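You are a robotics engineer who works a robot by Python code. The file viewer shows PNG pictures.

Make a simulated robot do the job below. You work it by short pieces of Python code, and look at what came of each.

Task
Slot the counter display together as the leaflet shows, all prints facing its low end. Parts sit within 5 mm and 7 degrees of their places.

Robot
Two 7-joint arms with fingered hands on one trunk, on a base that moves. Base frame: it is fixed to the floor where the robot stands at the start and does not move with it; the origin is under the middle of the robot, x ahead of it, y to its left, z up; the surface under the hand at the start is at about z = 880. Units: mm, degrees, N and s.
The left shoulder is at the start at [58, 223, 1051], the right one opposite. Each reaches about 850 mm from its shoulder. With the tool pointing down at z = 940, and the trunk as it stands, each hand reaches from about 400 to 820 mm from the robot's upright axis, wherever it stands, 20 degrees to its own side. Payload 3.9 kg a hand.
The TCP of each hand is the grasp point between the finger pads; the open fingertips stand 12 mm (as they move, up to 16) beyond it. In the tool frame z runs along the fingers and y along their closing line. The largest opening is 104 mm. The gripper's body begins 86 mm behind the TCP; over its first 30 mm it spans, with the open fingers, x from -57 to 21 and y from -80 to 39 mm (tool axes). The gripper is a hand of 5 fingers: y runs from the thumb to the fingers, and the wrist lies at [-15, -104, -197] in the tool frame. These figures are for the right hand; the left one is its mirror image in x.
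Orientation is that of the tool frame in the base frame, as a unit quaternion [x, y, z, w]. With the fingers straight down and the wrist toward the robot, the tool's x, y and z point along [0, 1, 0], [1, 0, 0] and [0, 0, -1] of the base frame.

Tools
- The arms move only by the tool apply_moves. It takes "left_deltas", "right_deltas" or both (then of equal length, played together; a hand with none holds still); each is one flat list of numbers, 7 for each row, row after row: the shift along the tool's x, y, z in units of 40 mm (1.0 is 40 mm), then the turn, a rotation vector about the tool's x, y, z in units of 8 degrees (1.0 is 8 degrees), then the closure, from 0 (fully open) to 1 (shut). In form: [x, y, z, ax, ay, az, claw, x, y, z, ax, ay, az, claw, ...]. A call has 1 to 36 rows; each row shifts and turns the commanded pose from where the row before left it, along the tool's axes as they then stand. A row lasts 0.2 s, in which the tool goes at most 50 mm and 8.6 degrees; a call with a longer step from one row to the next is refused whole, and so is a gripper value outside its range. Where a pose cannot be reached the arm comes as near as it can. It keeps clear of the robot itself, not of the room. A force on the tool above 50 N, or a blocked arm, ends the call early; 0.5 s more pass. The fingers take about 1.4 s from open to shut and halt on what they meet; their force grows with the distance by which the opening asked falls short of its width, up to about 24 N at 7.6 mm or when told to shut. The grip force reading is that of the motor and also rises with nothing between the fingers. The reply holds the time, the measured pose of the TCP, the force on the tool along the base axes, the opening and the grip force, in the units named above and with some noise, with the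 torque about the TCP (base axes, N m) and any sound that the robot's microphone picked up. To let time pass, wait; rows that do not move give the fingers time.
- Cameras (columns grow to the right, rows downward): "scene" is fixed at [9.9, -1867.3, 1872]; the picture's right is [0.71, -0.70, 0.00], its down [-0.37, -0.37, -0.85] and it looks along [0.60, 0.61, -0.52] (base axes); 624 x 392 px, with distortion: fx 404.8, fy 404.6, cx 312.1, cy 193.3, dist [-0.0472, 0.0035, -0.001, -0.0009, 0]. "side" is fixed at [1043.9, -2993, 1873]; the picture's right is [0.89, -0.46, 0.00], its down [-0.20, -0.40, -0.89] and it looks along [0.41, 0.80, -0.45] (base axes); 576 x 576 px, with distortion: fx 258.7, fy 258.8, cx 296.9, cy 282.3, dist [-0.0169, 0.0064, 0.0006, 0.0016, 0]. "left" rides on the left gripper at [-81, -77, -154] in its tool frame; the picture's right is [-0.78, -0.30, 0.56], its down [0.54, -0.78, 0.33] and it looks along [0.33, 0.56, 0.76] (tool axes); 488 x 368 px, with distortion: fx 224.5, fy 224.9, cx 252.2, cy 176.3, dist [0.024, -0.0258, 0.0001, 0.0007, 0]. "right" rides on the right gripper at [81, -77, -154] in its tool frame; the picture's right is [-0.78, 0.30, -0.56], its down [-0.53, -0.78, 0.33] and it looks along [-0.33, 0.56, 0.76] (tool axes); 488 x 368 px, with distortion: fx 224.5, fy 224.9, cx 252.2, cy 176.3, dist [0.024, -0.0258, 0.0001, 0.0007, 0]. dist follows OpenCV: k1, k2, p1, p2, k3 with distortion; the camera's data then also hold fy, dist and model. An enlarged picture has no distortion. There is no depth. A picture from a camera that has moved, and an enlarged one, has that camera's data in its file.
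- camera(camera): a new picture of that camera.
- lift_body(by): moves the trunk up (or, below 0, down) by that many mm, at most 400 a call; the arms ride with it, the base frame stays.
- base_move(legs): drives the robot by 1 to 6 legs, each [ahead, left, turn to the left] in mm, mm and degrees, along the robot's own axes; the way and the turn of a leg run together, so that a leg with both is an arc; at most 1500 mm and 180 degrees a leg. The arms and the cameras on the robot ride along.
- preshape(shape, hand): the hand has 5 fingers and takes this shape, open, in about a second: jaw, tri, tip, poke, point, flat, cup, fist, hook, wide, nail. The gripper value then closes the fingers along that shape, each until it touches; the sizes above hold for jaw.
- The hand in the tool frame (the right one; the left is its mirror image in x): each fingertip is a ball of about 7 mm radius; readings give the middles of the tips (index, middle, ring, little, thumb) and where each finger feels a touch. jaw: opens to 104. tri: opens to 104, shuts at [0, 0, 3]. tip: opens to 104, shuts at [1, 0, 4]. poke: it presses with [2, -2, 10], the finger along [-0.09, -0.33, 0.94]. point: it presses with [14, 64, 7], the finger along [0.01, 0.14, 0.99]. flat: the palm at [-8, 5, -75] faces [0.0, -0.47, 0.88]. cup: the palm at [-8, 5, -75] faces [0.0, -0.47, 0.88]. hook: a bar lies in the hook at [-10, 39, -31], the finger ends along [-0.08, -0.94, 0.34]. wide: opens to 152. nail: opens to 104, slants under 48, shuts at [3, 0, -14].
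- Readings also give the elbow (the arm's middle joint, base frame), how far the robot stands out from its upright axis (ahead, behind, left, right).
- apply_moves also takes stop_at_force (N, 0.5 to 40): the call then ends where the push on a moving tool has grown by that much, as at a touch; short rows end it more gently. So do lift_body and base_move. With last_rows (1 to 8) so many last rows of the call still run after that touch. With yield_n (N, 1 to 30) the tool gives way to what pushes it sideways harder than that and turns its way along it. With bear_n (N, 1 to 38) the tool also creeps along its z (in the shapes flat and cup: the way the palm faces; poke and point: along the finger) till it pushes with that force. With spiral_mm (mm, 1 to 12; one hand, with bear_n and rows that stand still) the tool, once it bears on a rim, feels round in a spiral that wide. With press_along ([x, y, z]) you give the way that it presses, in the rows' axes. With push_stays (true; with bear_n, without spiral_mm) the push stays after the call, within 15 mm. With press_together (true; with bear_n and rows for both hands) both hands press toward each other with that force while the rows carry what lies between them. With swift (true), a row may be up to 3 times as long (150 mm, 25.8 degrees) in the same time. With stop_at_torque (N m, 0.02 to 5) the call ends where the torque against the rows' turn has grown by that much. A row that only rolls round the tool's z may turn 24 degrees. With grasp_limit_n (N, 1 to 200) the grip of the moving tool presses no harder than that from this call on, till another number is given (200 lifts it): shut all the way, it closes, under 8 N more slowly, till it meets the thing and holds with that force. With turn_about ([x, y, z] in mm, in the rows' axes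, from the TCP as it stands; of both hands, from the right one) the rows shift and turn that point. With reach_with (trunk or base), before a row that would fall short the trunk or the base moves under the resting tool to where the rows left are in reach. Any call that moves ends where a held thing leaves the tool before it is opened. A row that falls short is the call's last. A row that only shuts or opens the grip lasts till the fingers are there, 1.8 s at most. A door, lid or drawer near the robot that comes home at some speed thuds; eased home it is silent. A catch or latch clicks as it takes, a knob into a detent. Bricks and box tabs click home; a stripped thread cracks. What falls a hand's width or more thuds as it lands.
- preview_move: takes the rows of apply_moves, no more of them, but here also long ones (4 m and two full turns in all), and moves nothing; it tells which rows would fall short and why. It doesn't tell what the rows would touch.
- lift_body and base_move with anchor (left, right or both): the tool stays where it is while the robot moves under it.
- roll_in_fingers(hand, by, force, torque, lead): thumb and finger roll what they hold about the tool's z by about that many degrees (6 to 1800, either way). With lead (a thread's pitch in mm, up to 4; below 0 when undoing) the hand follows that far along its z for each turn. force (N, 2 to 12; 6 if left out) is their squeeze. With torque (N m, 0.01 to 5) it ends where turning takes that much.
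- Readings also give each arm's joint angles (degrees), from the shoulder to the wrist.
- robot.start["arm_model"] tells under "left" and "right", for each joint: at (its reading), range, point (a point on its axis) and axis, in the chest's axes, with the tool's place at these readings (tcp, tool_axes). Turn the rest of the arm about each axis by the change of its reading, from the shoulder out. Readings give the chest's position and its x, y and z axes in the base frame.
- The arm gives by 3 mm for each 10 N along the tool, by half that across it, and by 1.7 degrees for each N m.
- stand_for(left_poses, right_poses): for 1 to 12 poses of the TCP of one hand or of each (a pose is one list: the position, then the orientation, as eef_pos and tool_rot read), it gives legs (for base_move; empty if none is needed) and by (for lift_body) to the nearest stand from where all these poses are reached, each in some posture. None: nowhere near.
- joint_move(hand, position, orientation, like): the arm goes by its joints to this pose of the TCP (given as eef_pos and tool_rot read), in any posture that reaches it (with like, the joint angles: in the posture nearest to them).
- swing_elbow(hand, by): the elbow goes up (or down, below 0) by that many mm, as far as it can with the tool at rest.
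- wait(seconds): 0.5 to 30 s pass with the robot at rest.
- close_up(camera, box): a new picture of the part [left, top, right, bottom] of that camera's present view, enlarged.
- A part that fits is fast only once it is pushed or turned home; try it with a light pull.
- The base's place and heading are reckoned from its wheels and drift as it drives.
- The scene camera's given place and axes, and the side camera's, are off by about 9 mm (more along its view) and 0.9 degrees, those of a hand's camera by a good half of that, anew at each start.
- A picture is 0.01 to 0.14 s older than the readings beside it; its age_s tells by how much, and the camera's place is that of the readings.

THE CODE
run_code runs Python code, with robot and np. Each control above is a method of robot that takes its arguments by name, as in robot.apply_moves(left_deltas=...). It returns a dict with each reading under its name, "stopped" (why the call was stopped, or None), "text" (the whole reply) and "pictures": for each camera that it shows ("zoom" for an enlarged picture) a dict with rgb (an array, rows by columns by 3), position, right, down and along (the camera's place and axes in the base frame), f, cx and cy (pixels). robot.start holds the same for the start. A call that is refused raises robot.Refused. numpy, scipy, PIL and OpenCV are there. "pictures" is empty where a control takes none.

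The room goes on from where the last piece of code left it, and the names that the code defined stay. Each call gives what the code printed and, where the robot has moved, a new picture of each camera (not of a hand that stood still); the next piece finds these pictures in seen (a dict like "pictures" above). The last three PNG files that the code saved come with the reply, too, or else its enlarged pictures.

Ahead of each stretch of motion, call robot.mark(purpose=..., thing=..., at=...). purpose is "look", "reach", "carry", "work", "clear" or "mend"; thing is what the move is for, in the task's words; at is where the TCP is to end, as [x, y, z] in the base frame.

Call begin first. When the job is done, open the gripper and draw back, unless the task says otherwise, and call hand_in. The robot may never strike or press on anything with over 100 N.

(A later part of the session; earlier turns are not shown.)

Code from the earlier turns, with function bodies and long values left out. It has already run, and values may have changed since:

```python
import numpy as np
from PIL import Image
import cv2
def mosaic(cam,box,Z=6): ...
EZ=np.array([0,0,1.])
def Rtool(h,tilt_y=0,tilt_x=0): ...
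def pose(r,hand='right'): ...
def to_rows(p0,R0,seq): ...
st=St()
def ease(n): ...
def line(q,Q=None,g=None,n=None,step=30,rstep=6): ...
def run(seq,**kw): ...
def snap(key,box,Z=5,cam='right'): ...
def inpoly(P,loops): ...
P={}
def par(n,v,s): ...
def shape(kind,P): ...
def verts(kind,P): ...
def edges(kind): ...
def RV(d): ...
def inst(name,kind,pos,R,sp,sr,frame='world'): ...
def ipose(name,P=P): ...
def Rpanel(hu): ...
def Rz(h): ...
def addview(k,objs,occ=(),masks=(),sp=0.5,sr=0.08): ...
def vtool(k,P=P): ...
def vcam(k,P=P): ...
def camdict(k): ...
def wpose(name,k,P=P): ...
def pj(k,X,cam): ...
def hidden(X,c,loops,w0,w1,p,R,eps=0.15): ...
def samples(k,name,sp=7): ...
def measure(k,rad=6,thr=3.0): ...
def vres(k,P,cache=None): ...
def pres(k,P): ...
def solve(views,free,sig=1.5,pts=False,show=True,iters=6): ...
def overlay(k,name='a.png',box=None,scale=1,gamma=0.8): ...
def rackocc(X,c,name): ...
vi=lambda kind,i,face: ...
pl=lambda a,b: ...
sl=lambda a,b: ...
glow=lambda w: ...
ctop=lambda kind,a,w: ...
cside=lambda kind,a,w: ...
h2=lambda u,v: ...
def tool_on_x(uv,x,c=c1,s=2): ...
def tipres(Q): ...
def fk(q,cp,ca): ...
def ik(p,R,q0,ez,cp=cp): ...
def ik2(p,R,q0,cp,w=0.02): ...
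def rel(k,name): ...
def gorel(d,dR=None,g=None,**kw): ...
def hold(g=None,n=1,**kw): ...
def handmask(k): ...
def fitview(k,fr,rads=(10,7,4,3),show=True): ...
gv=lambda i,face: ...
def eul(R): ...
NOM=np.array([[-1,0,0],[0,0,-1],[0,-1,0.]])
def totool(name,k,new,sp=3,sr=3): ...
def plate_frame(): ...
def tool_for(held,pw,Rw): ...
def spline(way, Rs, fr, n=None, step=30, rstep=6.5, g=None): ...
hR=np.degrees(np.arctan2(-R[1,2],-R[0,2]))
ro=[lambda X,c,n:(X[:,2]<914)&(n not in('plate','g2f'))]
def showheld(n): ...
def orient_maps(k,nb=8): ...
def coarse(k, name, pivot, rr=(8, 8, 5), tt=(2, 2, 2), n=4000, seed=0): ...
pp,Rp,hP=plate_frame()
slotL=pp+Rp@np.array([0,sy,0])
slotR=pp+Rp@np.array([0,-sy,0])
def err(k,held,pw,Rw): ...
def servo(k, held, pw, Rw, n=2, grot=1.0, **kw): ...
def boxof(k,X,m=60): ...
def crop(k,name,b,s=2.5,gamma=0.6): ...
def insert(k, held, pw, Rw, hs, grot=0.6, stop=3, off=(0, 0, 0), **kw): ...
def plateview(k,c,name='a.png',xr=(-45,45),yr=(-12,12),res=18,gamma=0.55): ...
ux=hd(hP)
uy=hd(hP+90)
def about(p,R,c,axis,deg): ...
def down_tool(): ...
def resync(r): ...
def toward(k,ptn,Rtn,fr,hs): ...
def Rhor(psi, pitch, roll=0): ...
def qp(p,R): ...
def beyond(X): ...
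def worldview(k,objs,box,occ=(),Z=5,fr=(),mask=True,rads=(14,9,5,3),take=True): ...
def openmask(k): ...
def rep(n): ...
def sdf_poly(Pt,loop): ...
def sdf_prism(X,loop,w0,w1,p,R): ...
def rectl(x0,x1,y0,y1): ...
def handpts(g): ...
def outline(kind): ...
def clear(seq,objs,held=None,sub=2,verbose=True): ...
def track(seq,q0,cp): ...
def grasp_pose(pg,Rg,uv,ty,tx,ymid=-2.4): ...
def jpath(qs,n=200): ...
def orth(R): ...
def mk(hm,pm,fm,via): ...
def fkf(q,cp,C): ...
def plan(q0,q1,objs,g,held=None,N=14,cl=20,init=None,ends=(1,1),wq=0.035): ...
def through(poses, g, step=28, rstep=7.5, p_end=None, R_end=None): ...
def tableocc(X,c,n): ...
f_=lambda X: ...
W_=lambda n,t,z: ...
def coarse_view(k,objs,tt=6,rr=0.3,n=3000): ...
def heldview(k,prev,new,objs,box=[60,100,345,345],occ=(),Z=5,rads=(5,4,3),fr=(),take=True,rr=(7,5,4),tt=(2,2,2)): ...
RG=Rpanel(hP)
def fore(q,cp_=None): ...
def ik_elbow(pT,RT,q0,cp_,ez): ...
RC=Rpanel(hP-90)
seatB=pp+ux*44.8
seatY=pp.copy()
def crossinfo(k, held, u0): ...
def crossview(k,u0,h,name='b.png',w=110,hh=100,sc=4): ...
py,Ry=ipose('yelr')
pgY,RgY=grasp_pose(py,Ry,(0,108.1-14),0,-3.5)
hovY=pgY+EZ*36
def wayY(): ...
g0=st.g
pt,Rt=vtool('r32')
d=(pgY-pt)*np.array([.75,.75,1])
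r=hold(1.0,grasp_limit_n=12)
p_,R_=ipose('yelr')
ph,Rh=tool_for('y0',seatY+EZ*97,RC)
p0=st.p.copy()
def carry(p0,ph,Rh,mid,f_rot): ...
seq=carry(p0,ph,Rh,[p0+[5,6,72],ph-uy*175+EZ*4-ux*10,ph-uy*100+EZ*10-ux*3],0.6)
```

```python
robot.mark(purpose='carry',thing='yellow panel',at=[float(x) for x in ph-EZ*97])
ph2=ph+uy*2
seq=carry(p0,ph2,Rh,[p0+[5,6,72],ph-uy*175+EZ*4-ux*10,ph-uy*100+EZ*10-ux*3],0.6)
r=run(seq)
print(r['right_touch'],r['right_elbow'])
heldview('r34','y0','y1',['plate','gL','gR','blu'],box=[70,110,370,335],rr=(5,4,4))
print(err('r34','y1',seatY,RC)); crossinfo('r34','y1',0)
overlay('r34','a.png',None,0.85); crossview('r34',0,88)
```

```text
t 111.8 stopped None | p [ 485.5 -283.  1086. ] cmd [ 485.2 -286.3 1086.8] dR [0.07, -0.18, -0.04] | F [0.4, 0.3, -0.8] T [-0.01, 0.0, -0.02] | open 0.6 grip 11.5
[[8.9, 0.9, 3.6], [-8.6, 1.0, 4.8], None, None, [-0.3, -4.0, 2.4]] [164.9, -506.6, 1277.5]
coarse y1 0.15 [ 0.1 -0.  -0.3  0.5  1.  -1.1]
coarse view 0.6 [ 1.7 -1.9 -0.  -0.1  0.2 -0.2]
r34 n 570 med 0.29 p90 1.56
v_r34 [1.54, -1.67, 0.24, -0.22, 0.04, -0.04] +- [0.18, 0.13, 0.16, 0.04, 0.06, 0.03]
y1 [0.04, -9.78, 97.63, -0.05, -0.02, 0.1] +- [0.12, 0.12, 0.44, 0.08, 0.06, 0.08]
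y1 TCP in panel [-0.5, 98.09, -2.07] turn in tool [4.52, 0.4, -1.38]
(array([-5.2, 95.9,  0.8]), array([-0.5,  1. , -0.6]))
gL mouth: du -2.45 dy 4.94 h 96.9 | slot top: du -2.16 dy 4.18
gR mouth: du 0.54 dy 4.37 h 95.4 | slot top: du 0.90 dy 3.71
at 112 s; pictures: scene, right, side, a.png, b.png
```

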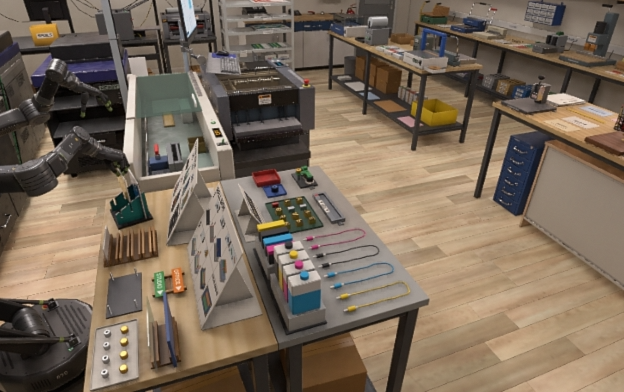

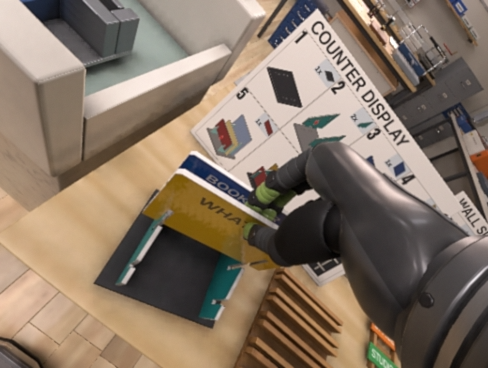

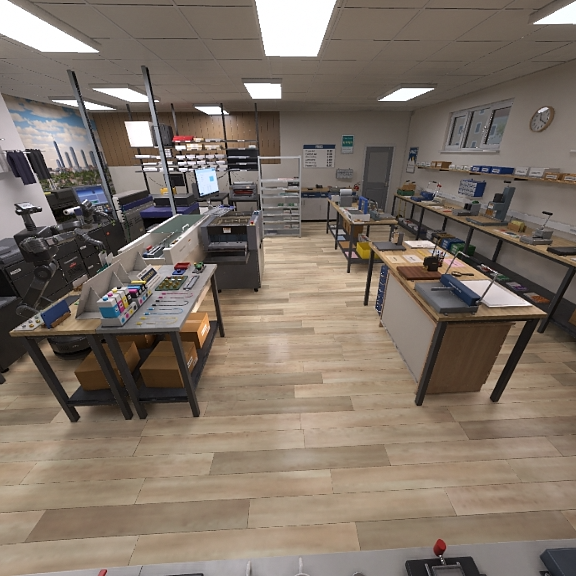

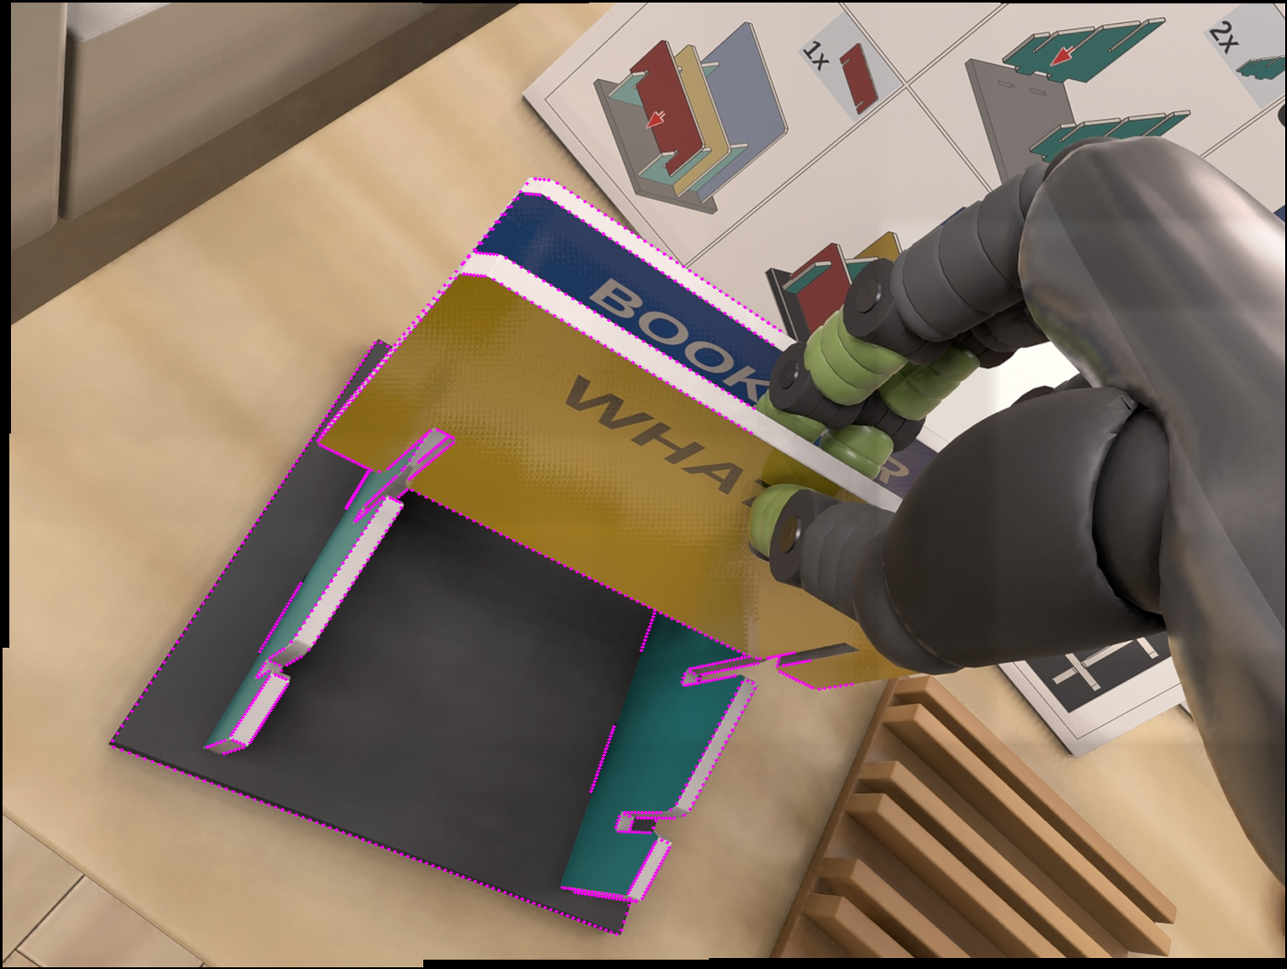

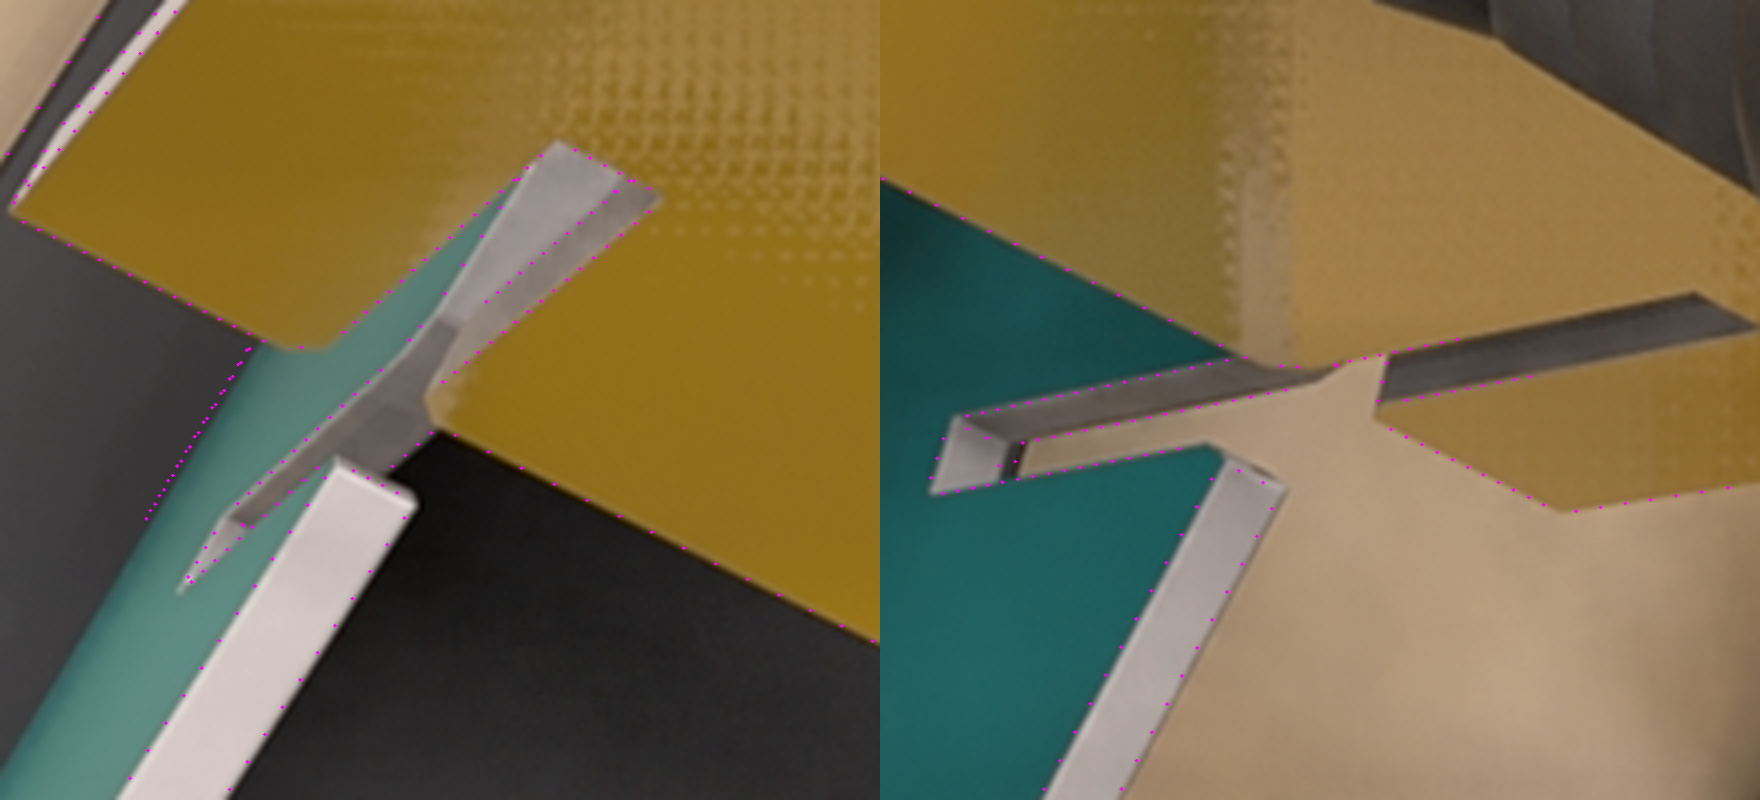

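```python
ptn,Rtn=tool_for('y1',seatY,RC)
robot.mark(purpose='work',thing='yellow panel into the middle slots',at=[float(x) for x in ptn])
r=insert('r34','y1',seatY,RC,[94,91,87,82,75,66,57,51],grot=0.9,stop=2.5,off=(-0.9,0,0))
heldview('r35','y1','y2',['plate','gL','gR','blu'],box=[70,110,370,335],rr=(4,3,3))
print(err('r35','y2',seatY,RC)); crossinfo('r35','y2',0)
overlay('r35','a.png',None,0.8); crossview('r35',0,66)
m=mosaic('scene',[90,155,175,235],6); Image.fromarray(cv2.resize(m['rgb'],None,fx=2,fy=2,interpolation=cv2.INTER_CUBIC)).save('c.png')
```

```text
first step [-0.5, -3.38, -1.86] [-0.62, -0.3, -0.9]
t 114.2 stopped None | p [ 483.9 -289.4 1044.9] cmd [ 484.7 -289.7 1041.9] dR [-0.11, 0.03, 0.1] | F [0.3, 0.6, -0.5] T [0.02, -0.01, 0.04] | open 0.6 grip 12.0
coarse y2 0.3 [ 0.  -0.3 -0.5 -0.   1.3 -0.1]
coarse view 1.01 [ 0.6 -0.5  0.6 -0.3 -0.2 -0.2]
r35 n 532 med 0.39 p90 1.63
v_r35 [1.89, -0.53, -0.22, -0.39, 0.44, -0.3] +- [0.15, 0.1, 0.12, 0.04, 0.07, 0.03]
y2 [2.14, -9.84, 97.61, -0.08, -0.03, 0.05] +- [0.11, 0.14, 0.57, 0.09, 0.06, 0.08]
y2 TCP in panel [-0.53, 98.1, -2.06] turn in tool [4.54, 1.65, -1.47]
(array([ 0.4, 55. ,  2.4]), array([-0.6,  0.1, -0.8]))
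gL mouth: du -3.06 dy -0.40 h 56.1 | slot top: du -2.66 dy -1.32
gR mouth: du -1.98 dy -1.07 h 54.2 | slot top: du -1.49 dy -1.89
at 114 s; pictures: scene, right, side, a.png, b.png, c.png
```

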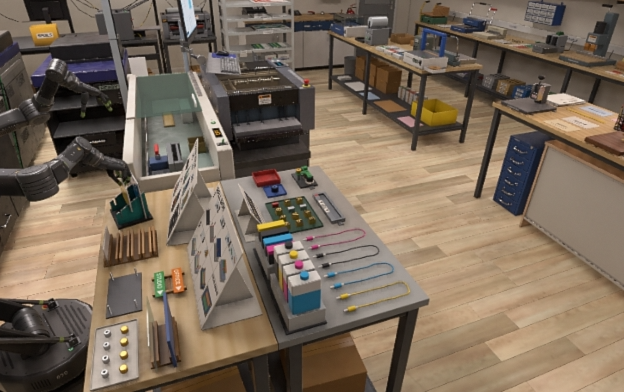

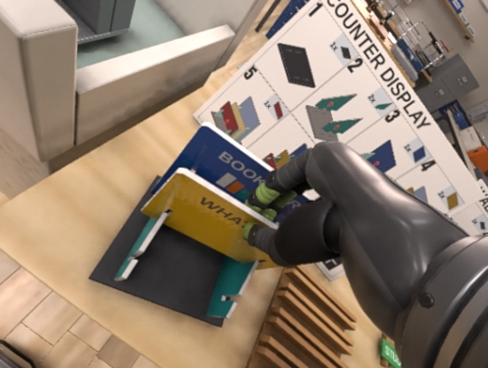

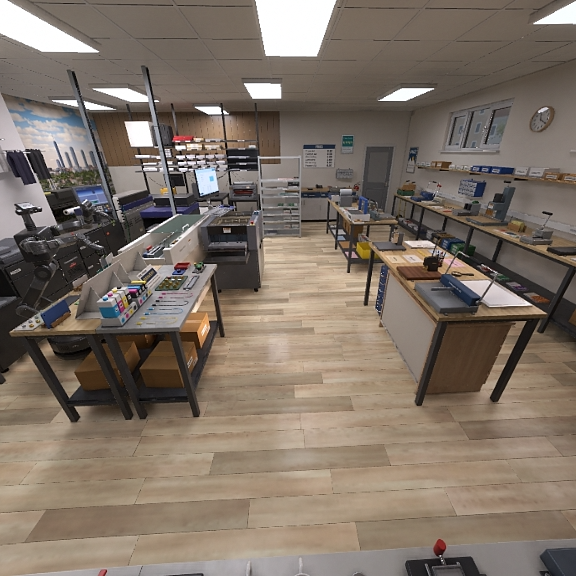

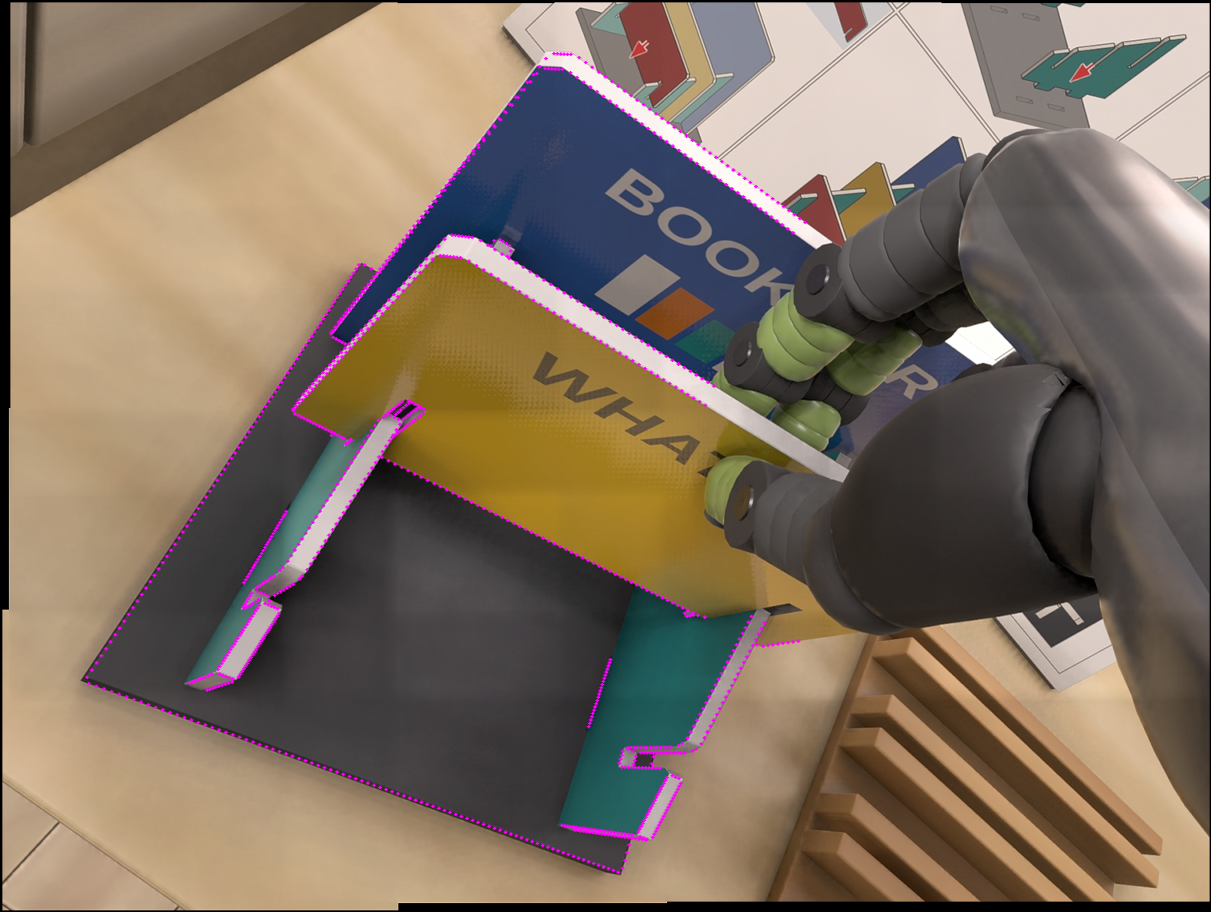

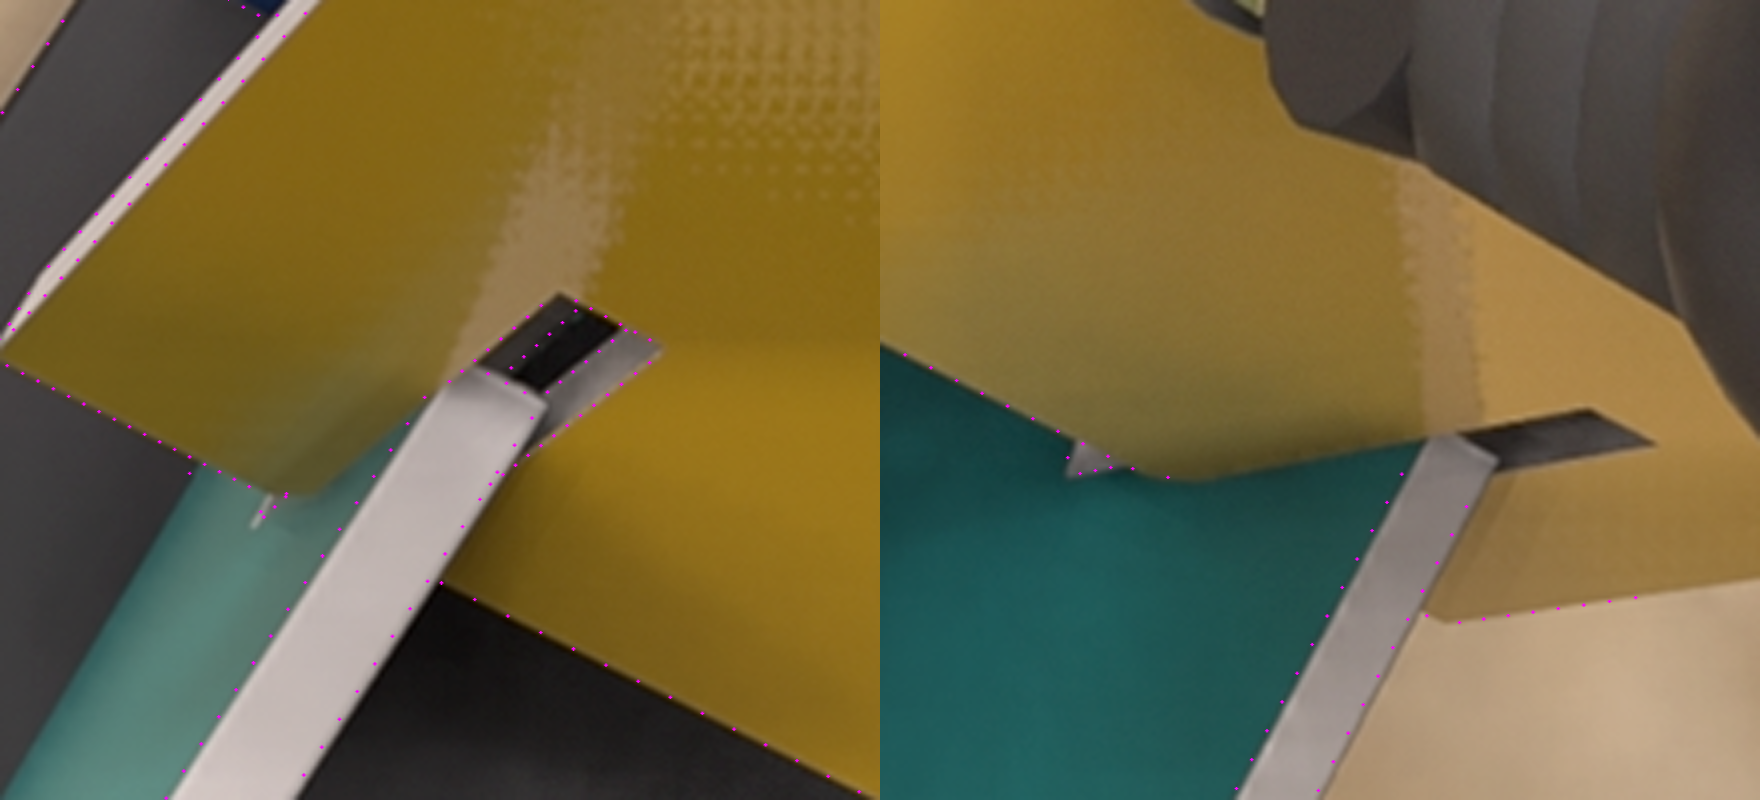

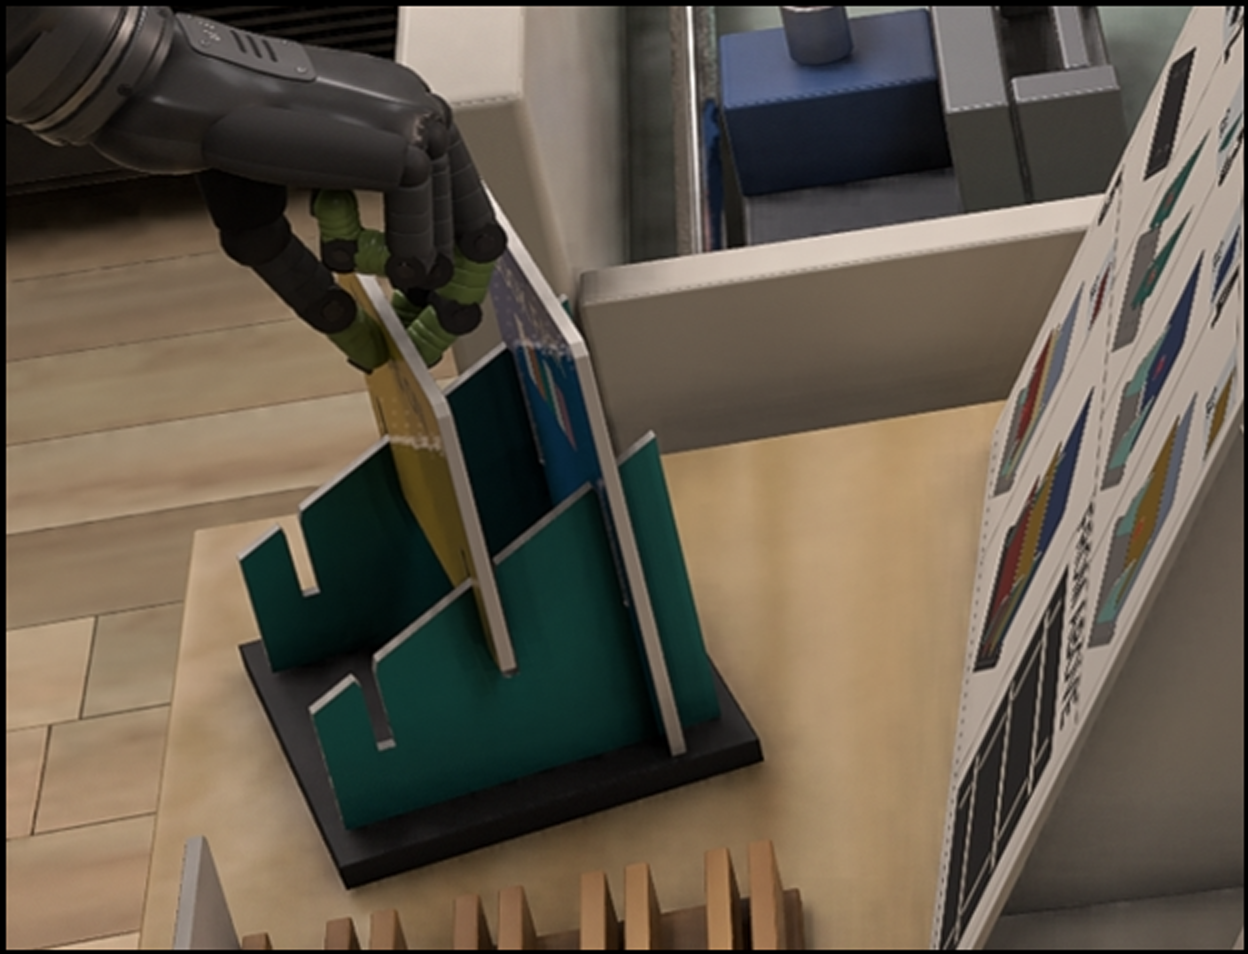

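```python
for n in ('gL','gR'):
    p_,R_=ipose(n); inst(n,'green',p_,R_,[0.4,0.4,0.2],[1.0,0.4,0.2])
p_,R_=ipose('blu'); inst('blu','blue',p_,R_,[0.6,0.6,0.3],[0.8,0.5,0.3])
P['v_r35']=P['v_r34'].copy()
fitview('r35',['v_r35','y2','gL','gR','blu'],(8,6,4,3))
print(err('r35','y2',seatY,RC)); crossinfo('r35','y2',0)
print('blu',err('r35','blu',seatB,RC))
for n,s_ in (('gL',slotL),('gR',slotR)): print(n,err('r35',n,s_,RG))
overlay('r35','a.png',[60,40,1150,1130],1.2)
print(vtool('r35')[0],pose(st.last)[0],st.p)
```

```text
r35 n 565 med 0.19 p90 0.52
v_r35 [1.33, -1.64, 0.09, -0.14, 0.02, 0.11] +- [0.36, 0.36, 0.26, 0.14, 0.14, 0.04]
y2 [2.13, -9.83, 97.62, -0.08, -0.03, 0.06] +- [0.11, 0.14, 0.57, 0.09, 0.06, 0.08]
gL [494.1, -230.13, 891.32, 0.9, 0.2, 0.03] +- [0.15, 0.25, 0.19, 0.22, 0.12, 0.16]
gR [471.9, -347.65, 891.52, 0.58, -0.07, -0.07] +- [0.13, 0.17, 0.19, 0.17, 0.15, 0.15]
blu [527.13, -297.54, 891.67, 0.24, 0.06, 0.01] +- [0.37, 0.47, 0.29, 0.16, 0.2, 0.19]
(array([ 1.1, 55.3,  2.1]), array([-0.3,  0.6, -1.1]))
gL mouth: du -3.30 dy -0.21 h 56.8 | slot top: du -3.14 dy -0.70
gR mouth: du -2.09 dy -0.80 h 54.2 | slot top: du -1.92 dy -1.42
blu (array([ 0.6,  0. , -0.7]), array([0.2, 0.1, 0. ]))
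gL (array([ 0.6, -0.3,  0.3]), array([ 0.5,  0. , -0. ]))
gR (array([ 0.5, -0.1,  0.2]), array([ 0.3,  0.2, -0. ]))
[ 482.4 -291.1 1045. ] [ 483.9 -289.4 1044.9] [ 484.7 -289.7 1041.9]
at 114 s; pictures: a.png
```

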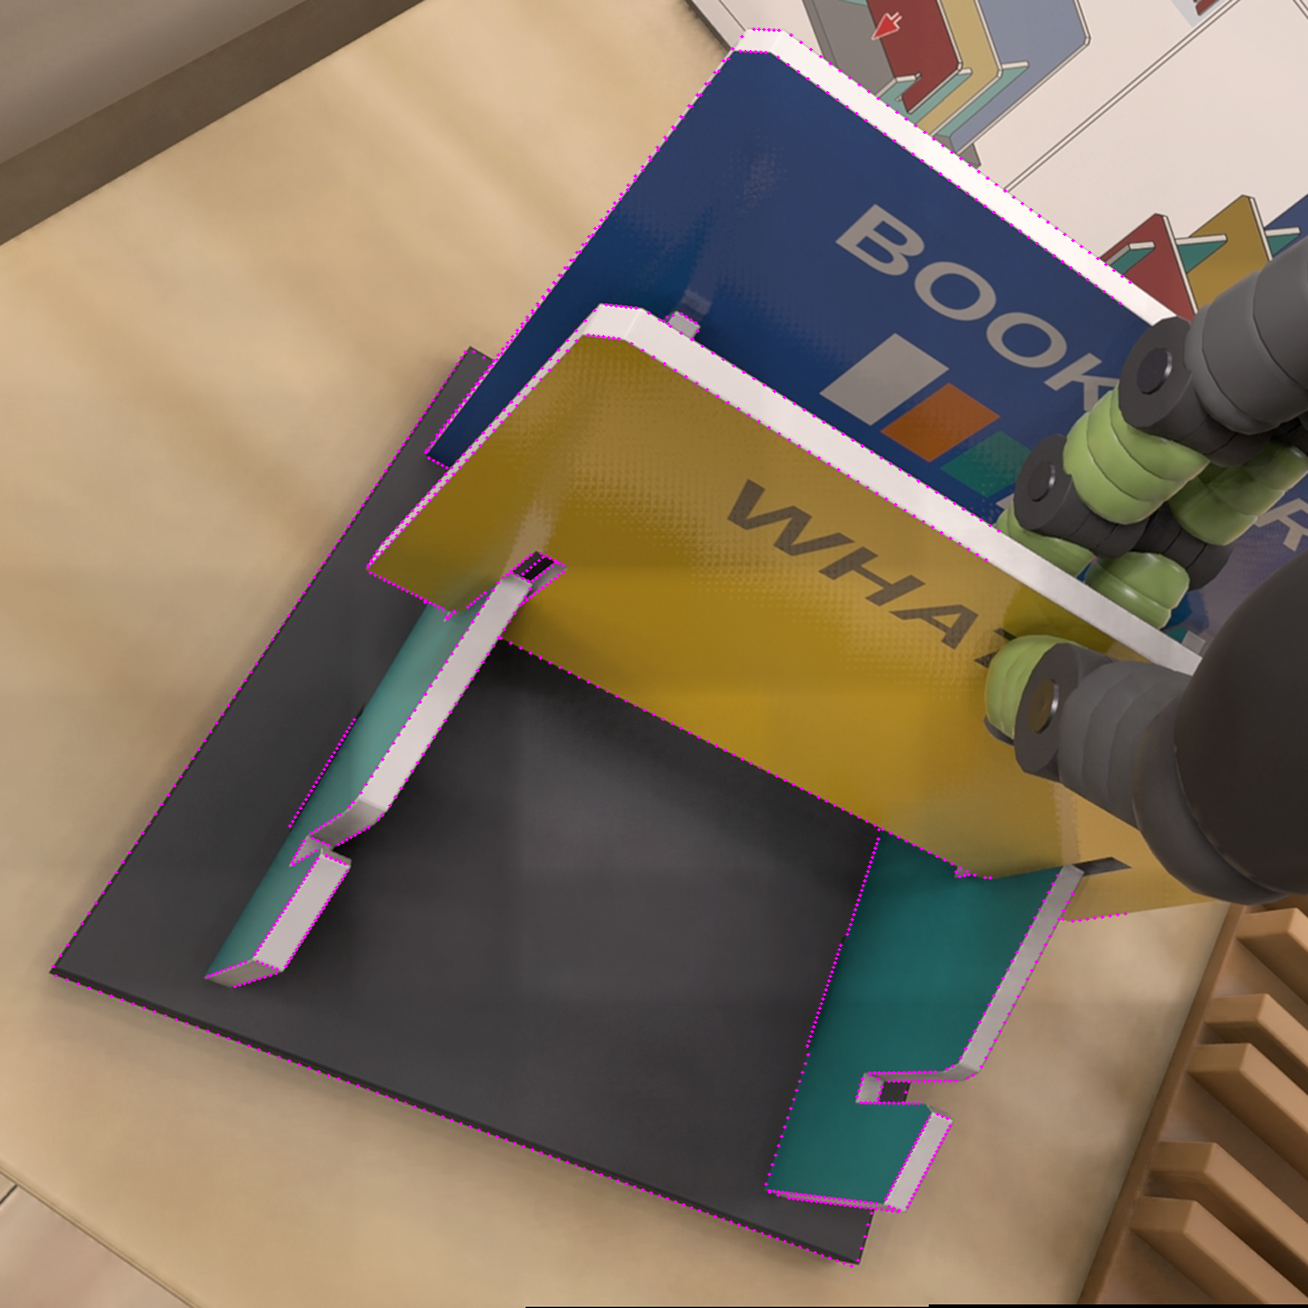

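```python
def tiltseq(k,held,pw,Rw,rows,grot=0.9):
    # rows: (height of the panel over its seat, extra tilt of the hand toward the robot, pinch shift toward the robot)
    p,R=wpose(held,k); pt,Rt=vtool(k); dR=RV(eul(Rw@R.T)*grot); vis=[]; cmd=[]
    for h,e,d in rows:
        a=pw+EZ*h+dR@(pt-p)-ux*d; A=dR@Rt; c=a+A@np.array([0,-2.4,3.5])
        a,A=about(a,A,c,-A[:,0],e)
        vis.append((a,A,st.g)); cmd.append((st.p+a-pt,A@Rt.T@st.R,st.g))
    return vis,cmd
tgtY=seatY+ux*0.55+RC[:,0]*0.5
rowsY=[(53,0,0),(50,0.3,0.3),(46,0.7,0.6),(42,1.0,0.9),(38,1.3,1.1),(33,2.2,1.1),(27,3.6,0.8),(20,5.2,0.4),(12,6.5,0),(5,7,0),(1,7,0),(-2,7,0),(-4.5,7,0)]
vis,cmd=tiltseq('r35','y2',tgtY,RC,rowsY)
_=clear(vis,['blu'])
print([eul(Rtool(hP).T@v[1]).tolist() for v in (vis[0],vis[-1])])
print((cmd[0][0]-st.p).round(2))
a,A,_g=vis[-2]; _=clear([(a,A,0.87),(a-ux*1.5+EZ*10,A,0.87),(a-ux*3+EZ*25,A,0.87)],['blu'])
print(robot.preview_move(right_deltas=to_rows(st.p,st.R,cmd))['text'])
```

```text
0 [ 485.1 -289.2 1042.7] 1.0 {'hand': (5.8, 'blu')}
1 [ 484.8 -289.1 1039.7] 1.0 {'hand': (4.9, 'blu')}
2 [ 484.5 -289.1 1035.8] 1.0 {'hand': (3.9, 'blu')}
3 [ 484.1 -289.  1031.8] 1.0 {'hand': (2.8, 'blu')}
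4 [ 483.9 -289.  1027.8] 1.0 {'hand': (1.7, 'blu')}
5 [ 483.9 -289.  1022.8] 1.0 {'hand': (1.7, 'blu')}
6 [ 484.1 -289.  1016.9] 1.0 {'hand': (2.4, 'blu')}
7 [ 484.4 -289.1 1009.9] 1.0 {'hand': (3.1, 'blu')}
8 [ 484.7 -289.1 1002. ] 1.0 {'hand': (3.8, 'blu')}
9 [ 484.6 -289.1  995. ] 1.0 {'hand': (4.3, 'blu')}
10 [ 484.6 -289.1  991. ] 1.0 {'hand': (4.6, 'blu')}
11 [ 484.6 -289.1  988. ] 1.0 {'hand': (4.6, 'blu')}
12 [ 484.6 -289.1  985.5] 1.0 {'hand': (4.6, 'blu')}
[[-4.51, -1.53, 1.41], [-11.51, -1.62, 1.32]]
[ 2.6  1.9 -2.2]
0 [ 484.6 -289.1  988. ] 0.87 {'hand': (1.6, 'blu')}
1 [ 483.2 -288.8  998. ] 0.87 {'hand': (3.2, 'blu')}
2 [ 481.7 -288.5 1013. ] 0.87 {'hand': (4.7, 'blu')}
every row is in reach
right fingertips at the last pose, as now bent (base frame): [[494.0, -279.0, 981.0], [491.0, -297.0, 982.0], [464.0, -306.0, 1048.0], [459.0, -317.0, 1052.0], [478.0, -285.0, 979.0]]
at 114 s; pictures: scene, side
```

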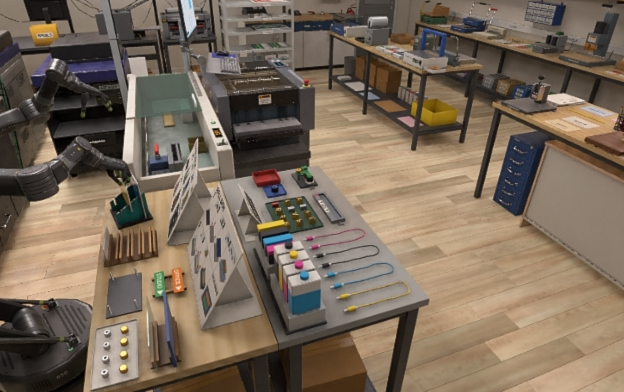

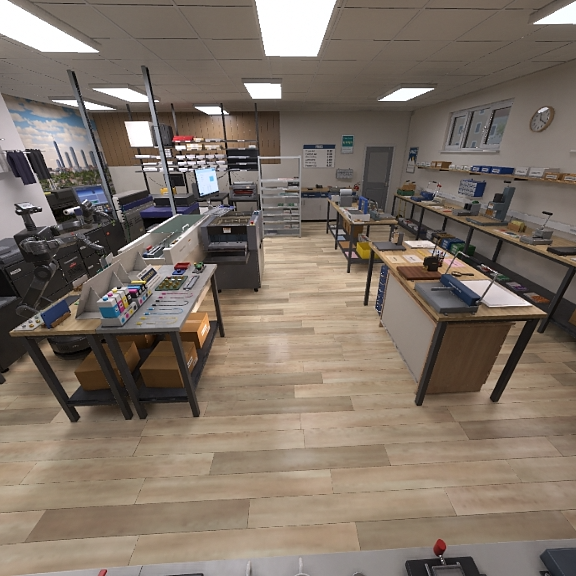

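```python
rowsY=[(53,0,0),(50,0.3,0.3),(46,0.7,0.6),(42,1.0,0.9),(38,1.4,1.1),(33,2.4,1.1),(27,4,0.8),(20,5.8,0.4),(12,7.4,0),(5,8,0),(1,8,0),(-2,8,0),(-4.5,8,0)]
vis,cmd=tiltseq('r35','y2',tgtY,RC,rowsY)
r=run(cmd,stop_at_force=4)
if r['stopped']: resync(r)
print(r['right_touch'])
snap('r36',[70,80,370,335],5)
inst('yel','yellow',tgtY,RC,[1.5,1.5,8],[1.5,1.5,1.5])
addview('r36',['plate','gL','gR','blu'],['yel'],[handmask('r36')],sp=2,sr=0.2)
coarse_view('r36',['plate','gL','gR','blu']); fitview('r36',['v_r36'],(5,4,3))
overlay('r36','a.png',None,0.8)
m=mosaic('scene',[90,160,175,240],6); Image.fromarray(cv2.resize(m['rgb'],None,fx=2,fy=2,interpolation=cv2.INTER_CUBIC)).save('c.png')
print(vtool('r36')[0],vis[-3][0])
```

```text
t 117.7 stopped stopped in row 13 (right hand): the force on the tool changed by as much as was asked; the commanded pose now lies on the row's line, as far along as the tool got | p [ 487.5 -286.8  988.3] cmd [ 486.8 -287.7  982.4] dR [0.12, -0.01, 0.38] | F [-0.9, -0.7, 1.0] T [-0.01, 0.02, -0.01] | open 0.3 grip 12.3
[[9.2, 1.4, 3.3], [-9.1, 1.7, 2.9], None, None, [0.0, -3.4, 3.9]]
coarse view 1.07 [-1.2 -2.7  1.6  0.2  0.2 -0.1]
r36 n 456 med 0.52 p90 1.51
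v_r36 [-0.94, -2.8, 1.51, 0.27, 0.45, -0.15] +- [0.08, 0.04, 0.05, 0.03, 0.06, 0.02]
[ 485.1 -289.5  989.3] [ 484.6 -289.1  991. ]
at 118 s; pictures: scene, right, side, a.png, c.png
```

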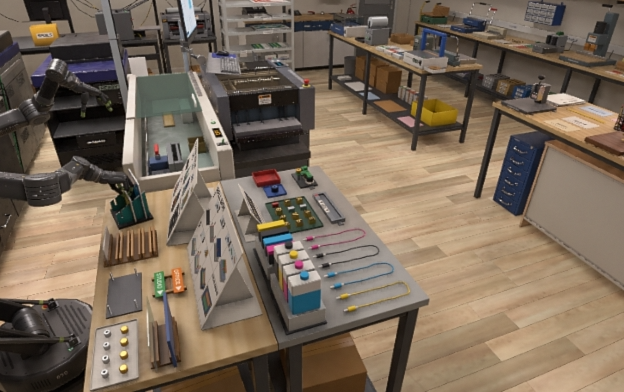

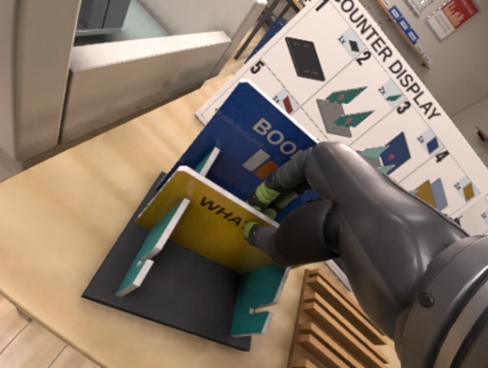

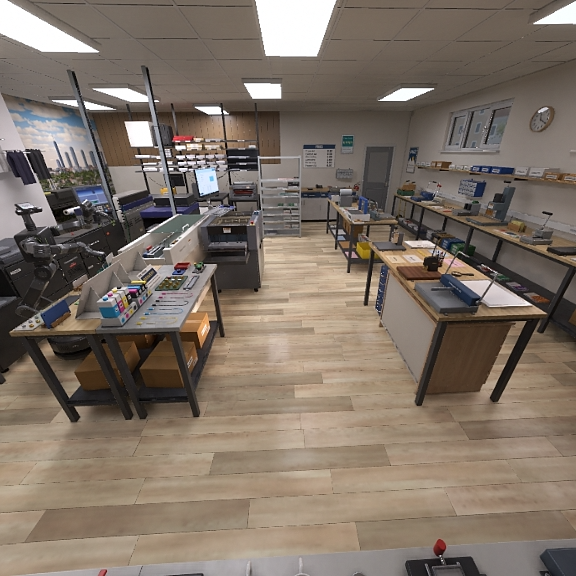

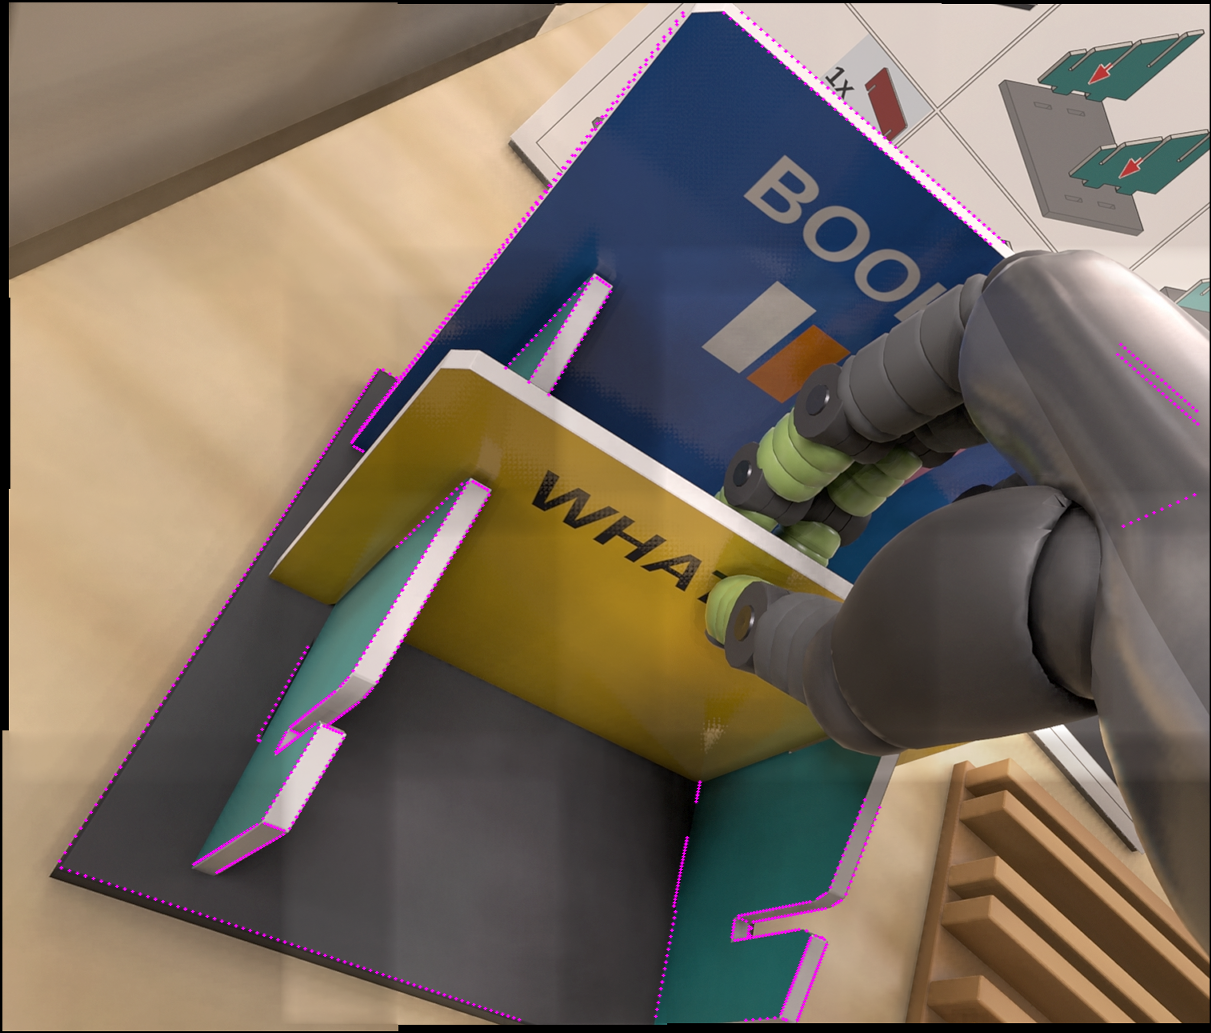

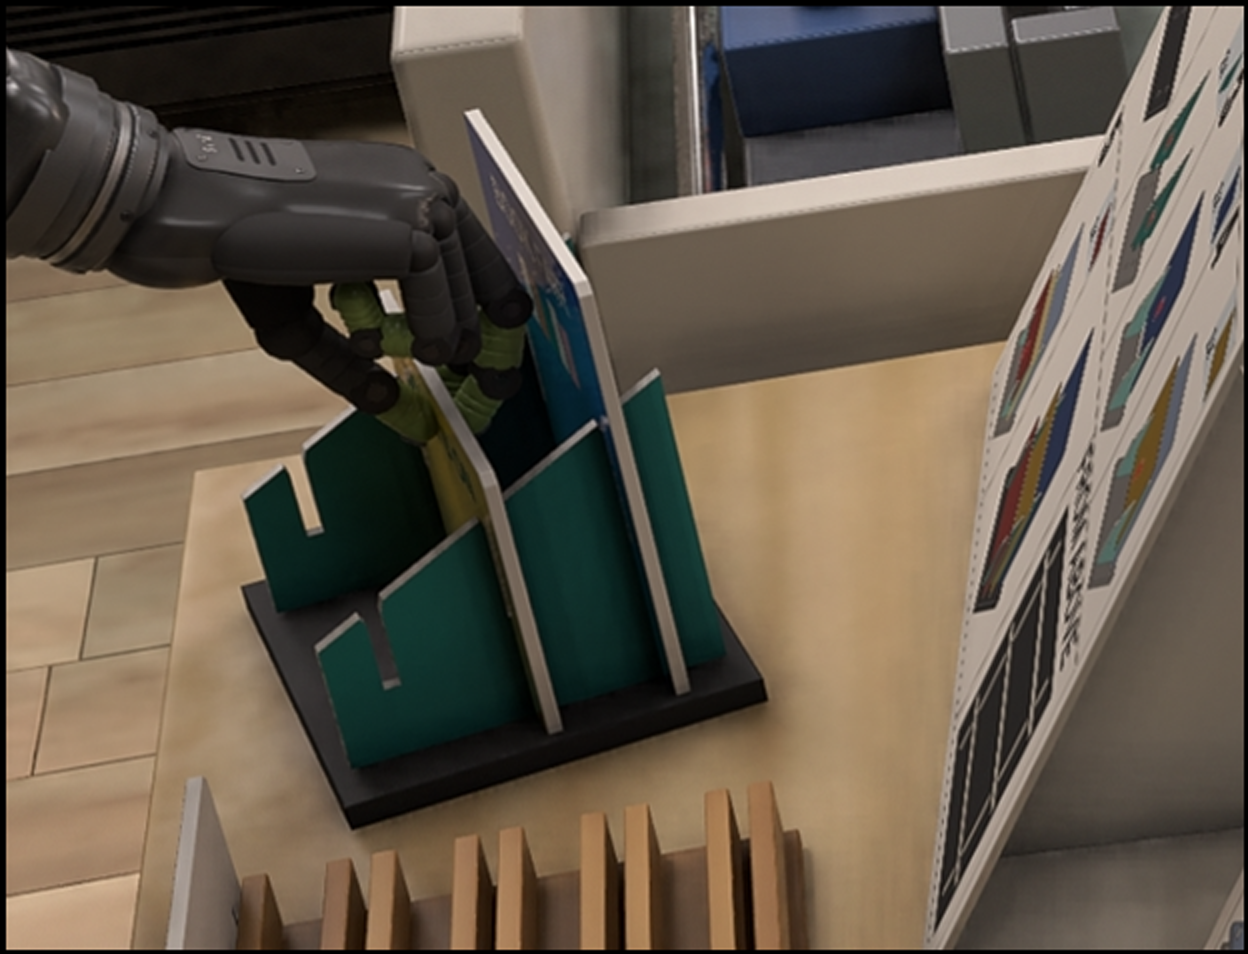

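```python
pr_,Rr=ipose('redr')
pgR,RgR=grasp_pose(pr_,Rr,(0,69.1-13),0,-4.0); hovR=pgR+EZ*36
print(pgR,eul(Rtool(hR).T@RgR))
def wayR():
    p0=st.p.copy()
    way=[p0-ux*3+EZ*34,np.array([462,-300,1036.]),np.array([400,-365,1032.]),np.array([335,-450,1003.]),hovR]
    W=np.array(way); s=np.r_[0,np.cumsum(np.linalg.norm(np.diff(W,axis=0),axis=1))]; s/=s[-1]
    seq=spline(way,[st.R,st.R,RgR],[0,s[1],1.0],step=30,rstep=6.0,g=([0,0.2,0.6,1],[0.86,0.84,0.78,0.78]))
    return [(p0-ux*1.5+EZ*8,st.R,0.87),(p0-ux*2+EZ*22,st.R,0.87),(p0-ux*3+EZ*35,st.R,0.86)]+seq
g0=st.g; st.g=0.87; seq=wayR()
off=vtool('r36')[0]-st.p; print(off)
sp_=st.p.copy(); st.p=st.p+off; _=clear([(a+off,b,c) for a,b,c in seq],['gL','gR','blu','yel','redr']); st.p=sp_
pv=robot.preview_move(right_deltas=to_rows(st.p,st.R,seq+[(pgR,RgR,0.78)])); print(pv['text']); st.g=g0
cp=np.array(st.last['chest position']); ca=st.last['chest axes']
Q=track(seq+[(pgR,RgR,0.78)],st.last['right_joint angles'],cp); print(Q[[0,-2,-1]].round(0)); print(fore(Q[-1]))
```

```text
[ 313.  -480.3  949.7] [-3.8  0.1  0. ]
[-2.4 -2.7  1. ]
0 [ 483.7 -289.2  997.3] 0.87 {'hand': (1.9, 'yel')}
1 [ 483.2 -289.1 1011.3] 0.87 {'hand': (2.9, 'yel')}
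2 [ 482.2 -289.  1024.3] 0.86 {'hand': (4.9, 'blu')}
3 [ 472.4 -294.3 1031.1] 0.86 {'hand': (10.6, 'blu')}
4 [ 452.8 -308.1 1036.9] 0.85 {'hand': (24.0, 'blu')}
5 [ 432.1 -328.1 1036.1] 0.83 {'hand': (32.2, 'yel')}
6 [ 412.9 -349.7 1034.6] 0.82 {'hand': (39.2, 'yel')}
7 [ 394.3 -371.7 1032.5] 0.8 {'hand': (47.9, 'yel')}
8 [ 376.4 -393.8 1027.6] 0.78 {'hand': (61.5, 'redr')}
9 [ 359.7 -416.  1019.8] 0.78 {'hand': (48.3, 'redr')}
10 [ 343.4 -438.  1010.5] 0.78 {'hand': (39.5, 'redr')}
11 [ 327.4 -459.8 1000.5] 0.78 {'hand': (30.9, 'redr')}
12 [ 315.9 -475.7  991.3] 0.78 {'hand': (23.7, 'redr')}
13 [ 310.6 -483.   986.7] 0.78 {'hand': (20.6, 'redr')}
every row is in reach
right fingertips at the last pose, as now bent (base frame): [[321.0, -474.0, 946.0], [313.0, -490.0, 946.0], [293.0, -498.0, 1015.0], [286.0, -508.0, 1019.0], [303.0, -475.0, 946.0]]
[[ 102.   64. -112.  124.   36.  -68.   87.]
 [  96.  112. -101.  133.   51.  -60.   56.]
 [  94.  111. -108.  131.   44.  -55.   61.]]
([-0.67, -0.7, -0.24], np.float64(54.8), np.float64(108.8), [-82.0, -537.0, 1198.0])
at 118 s; pictures: scene, side
```

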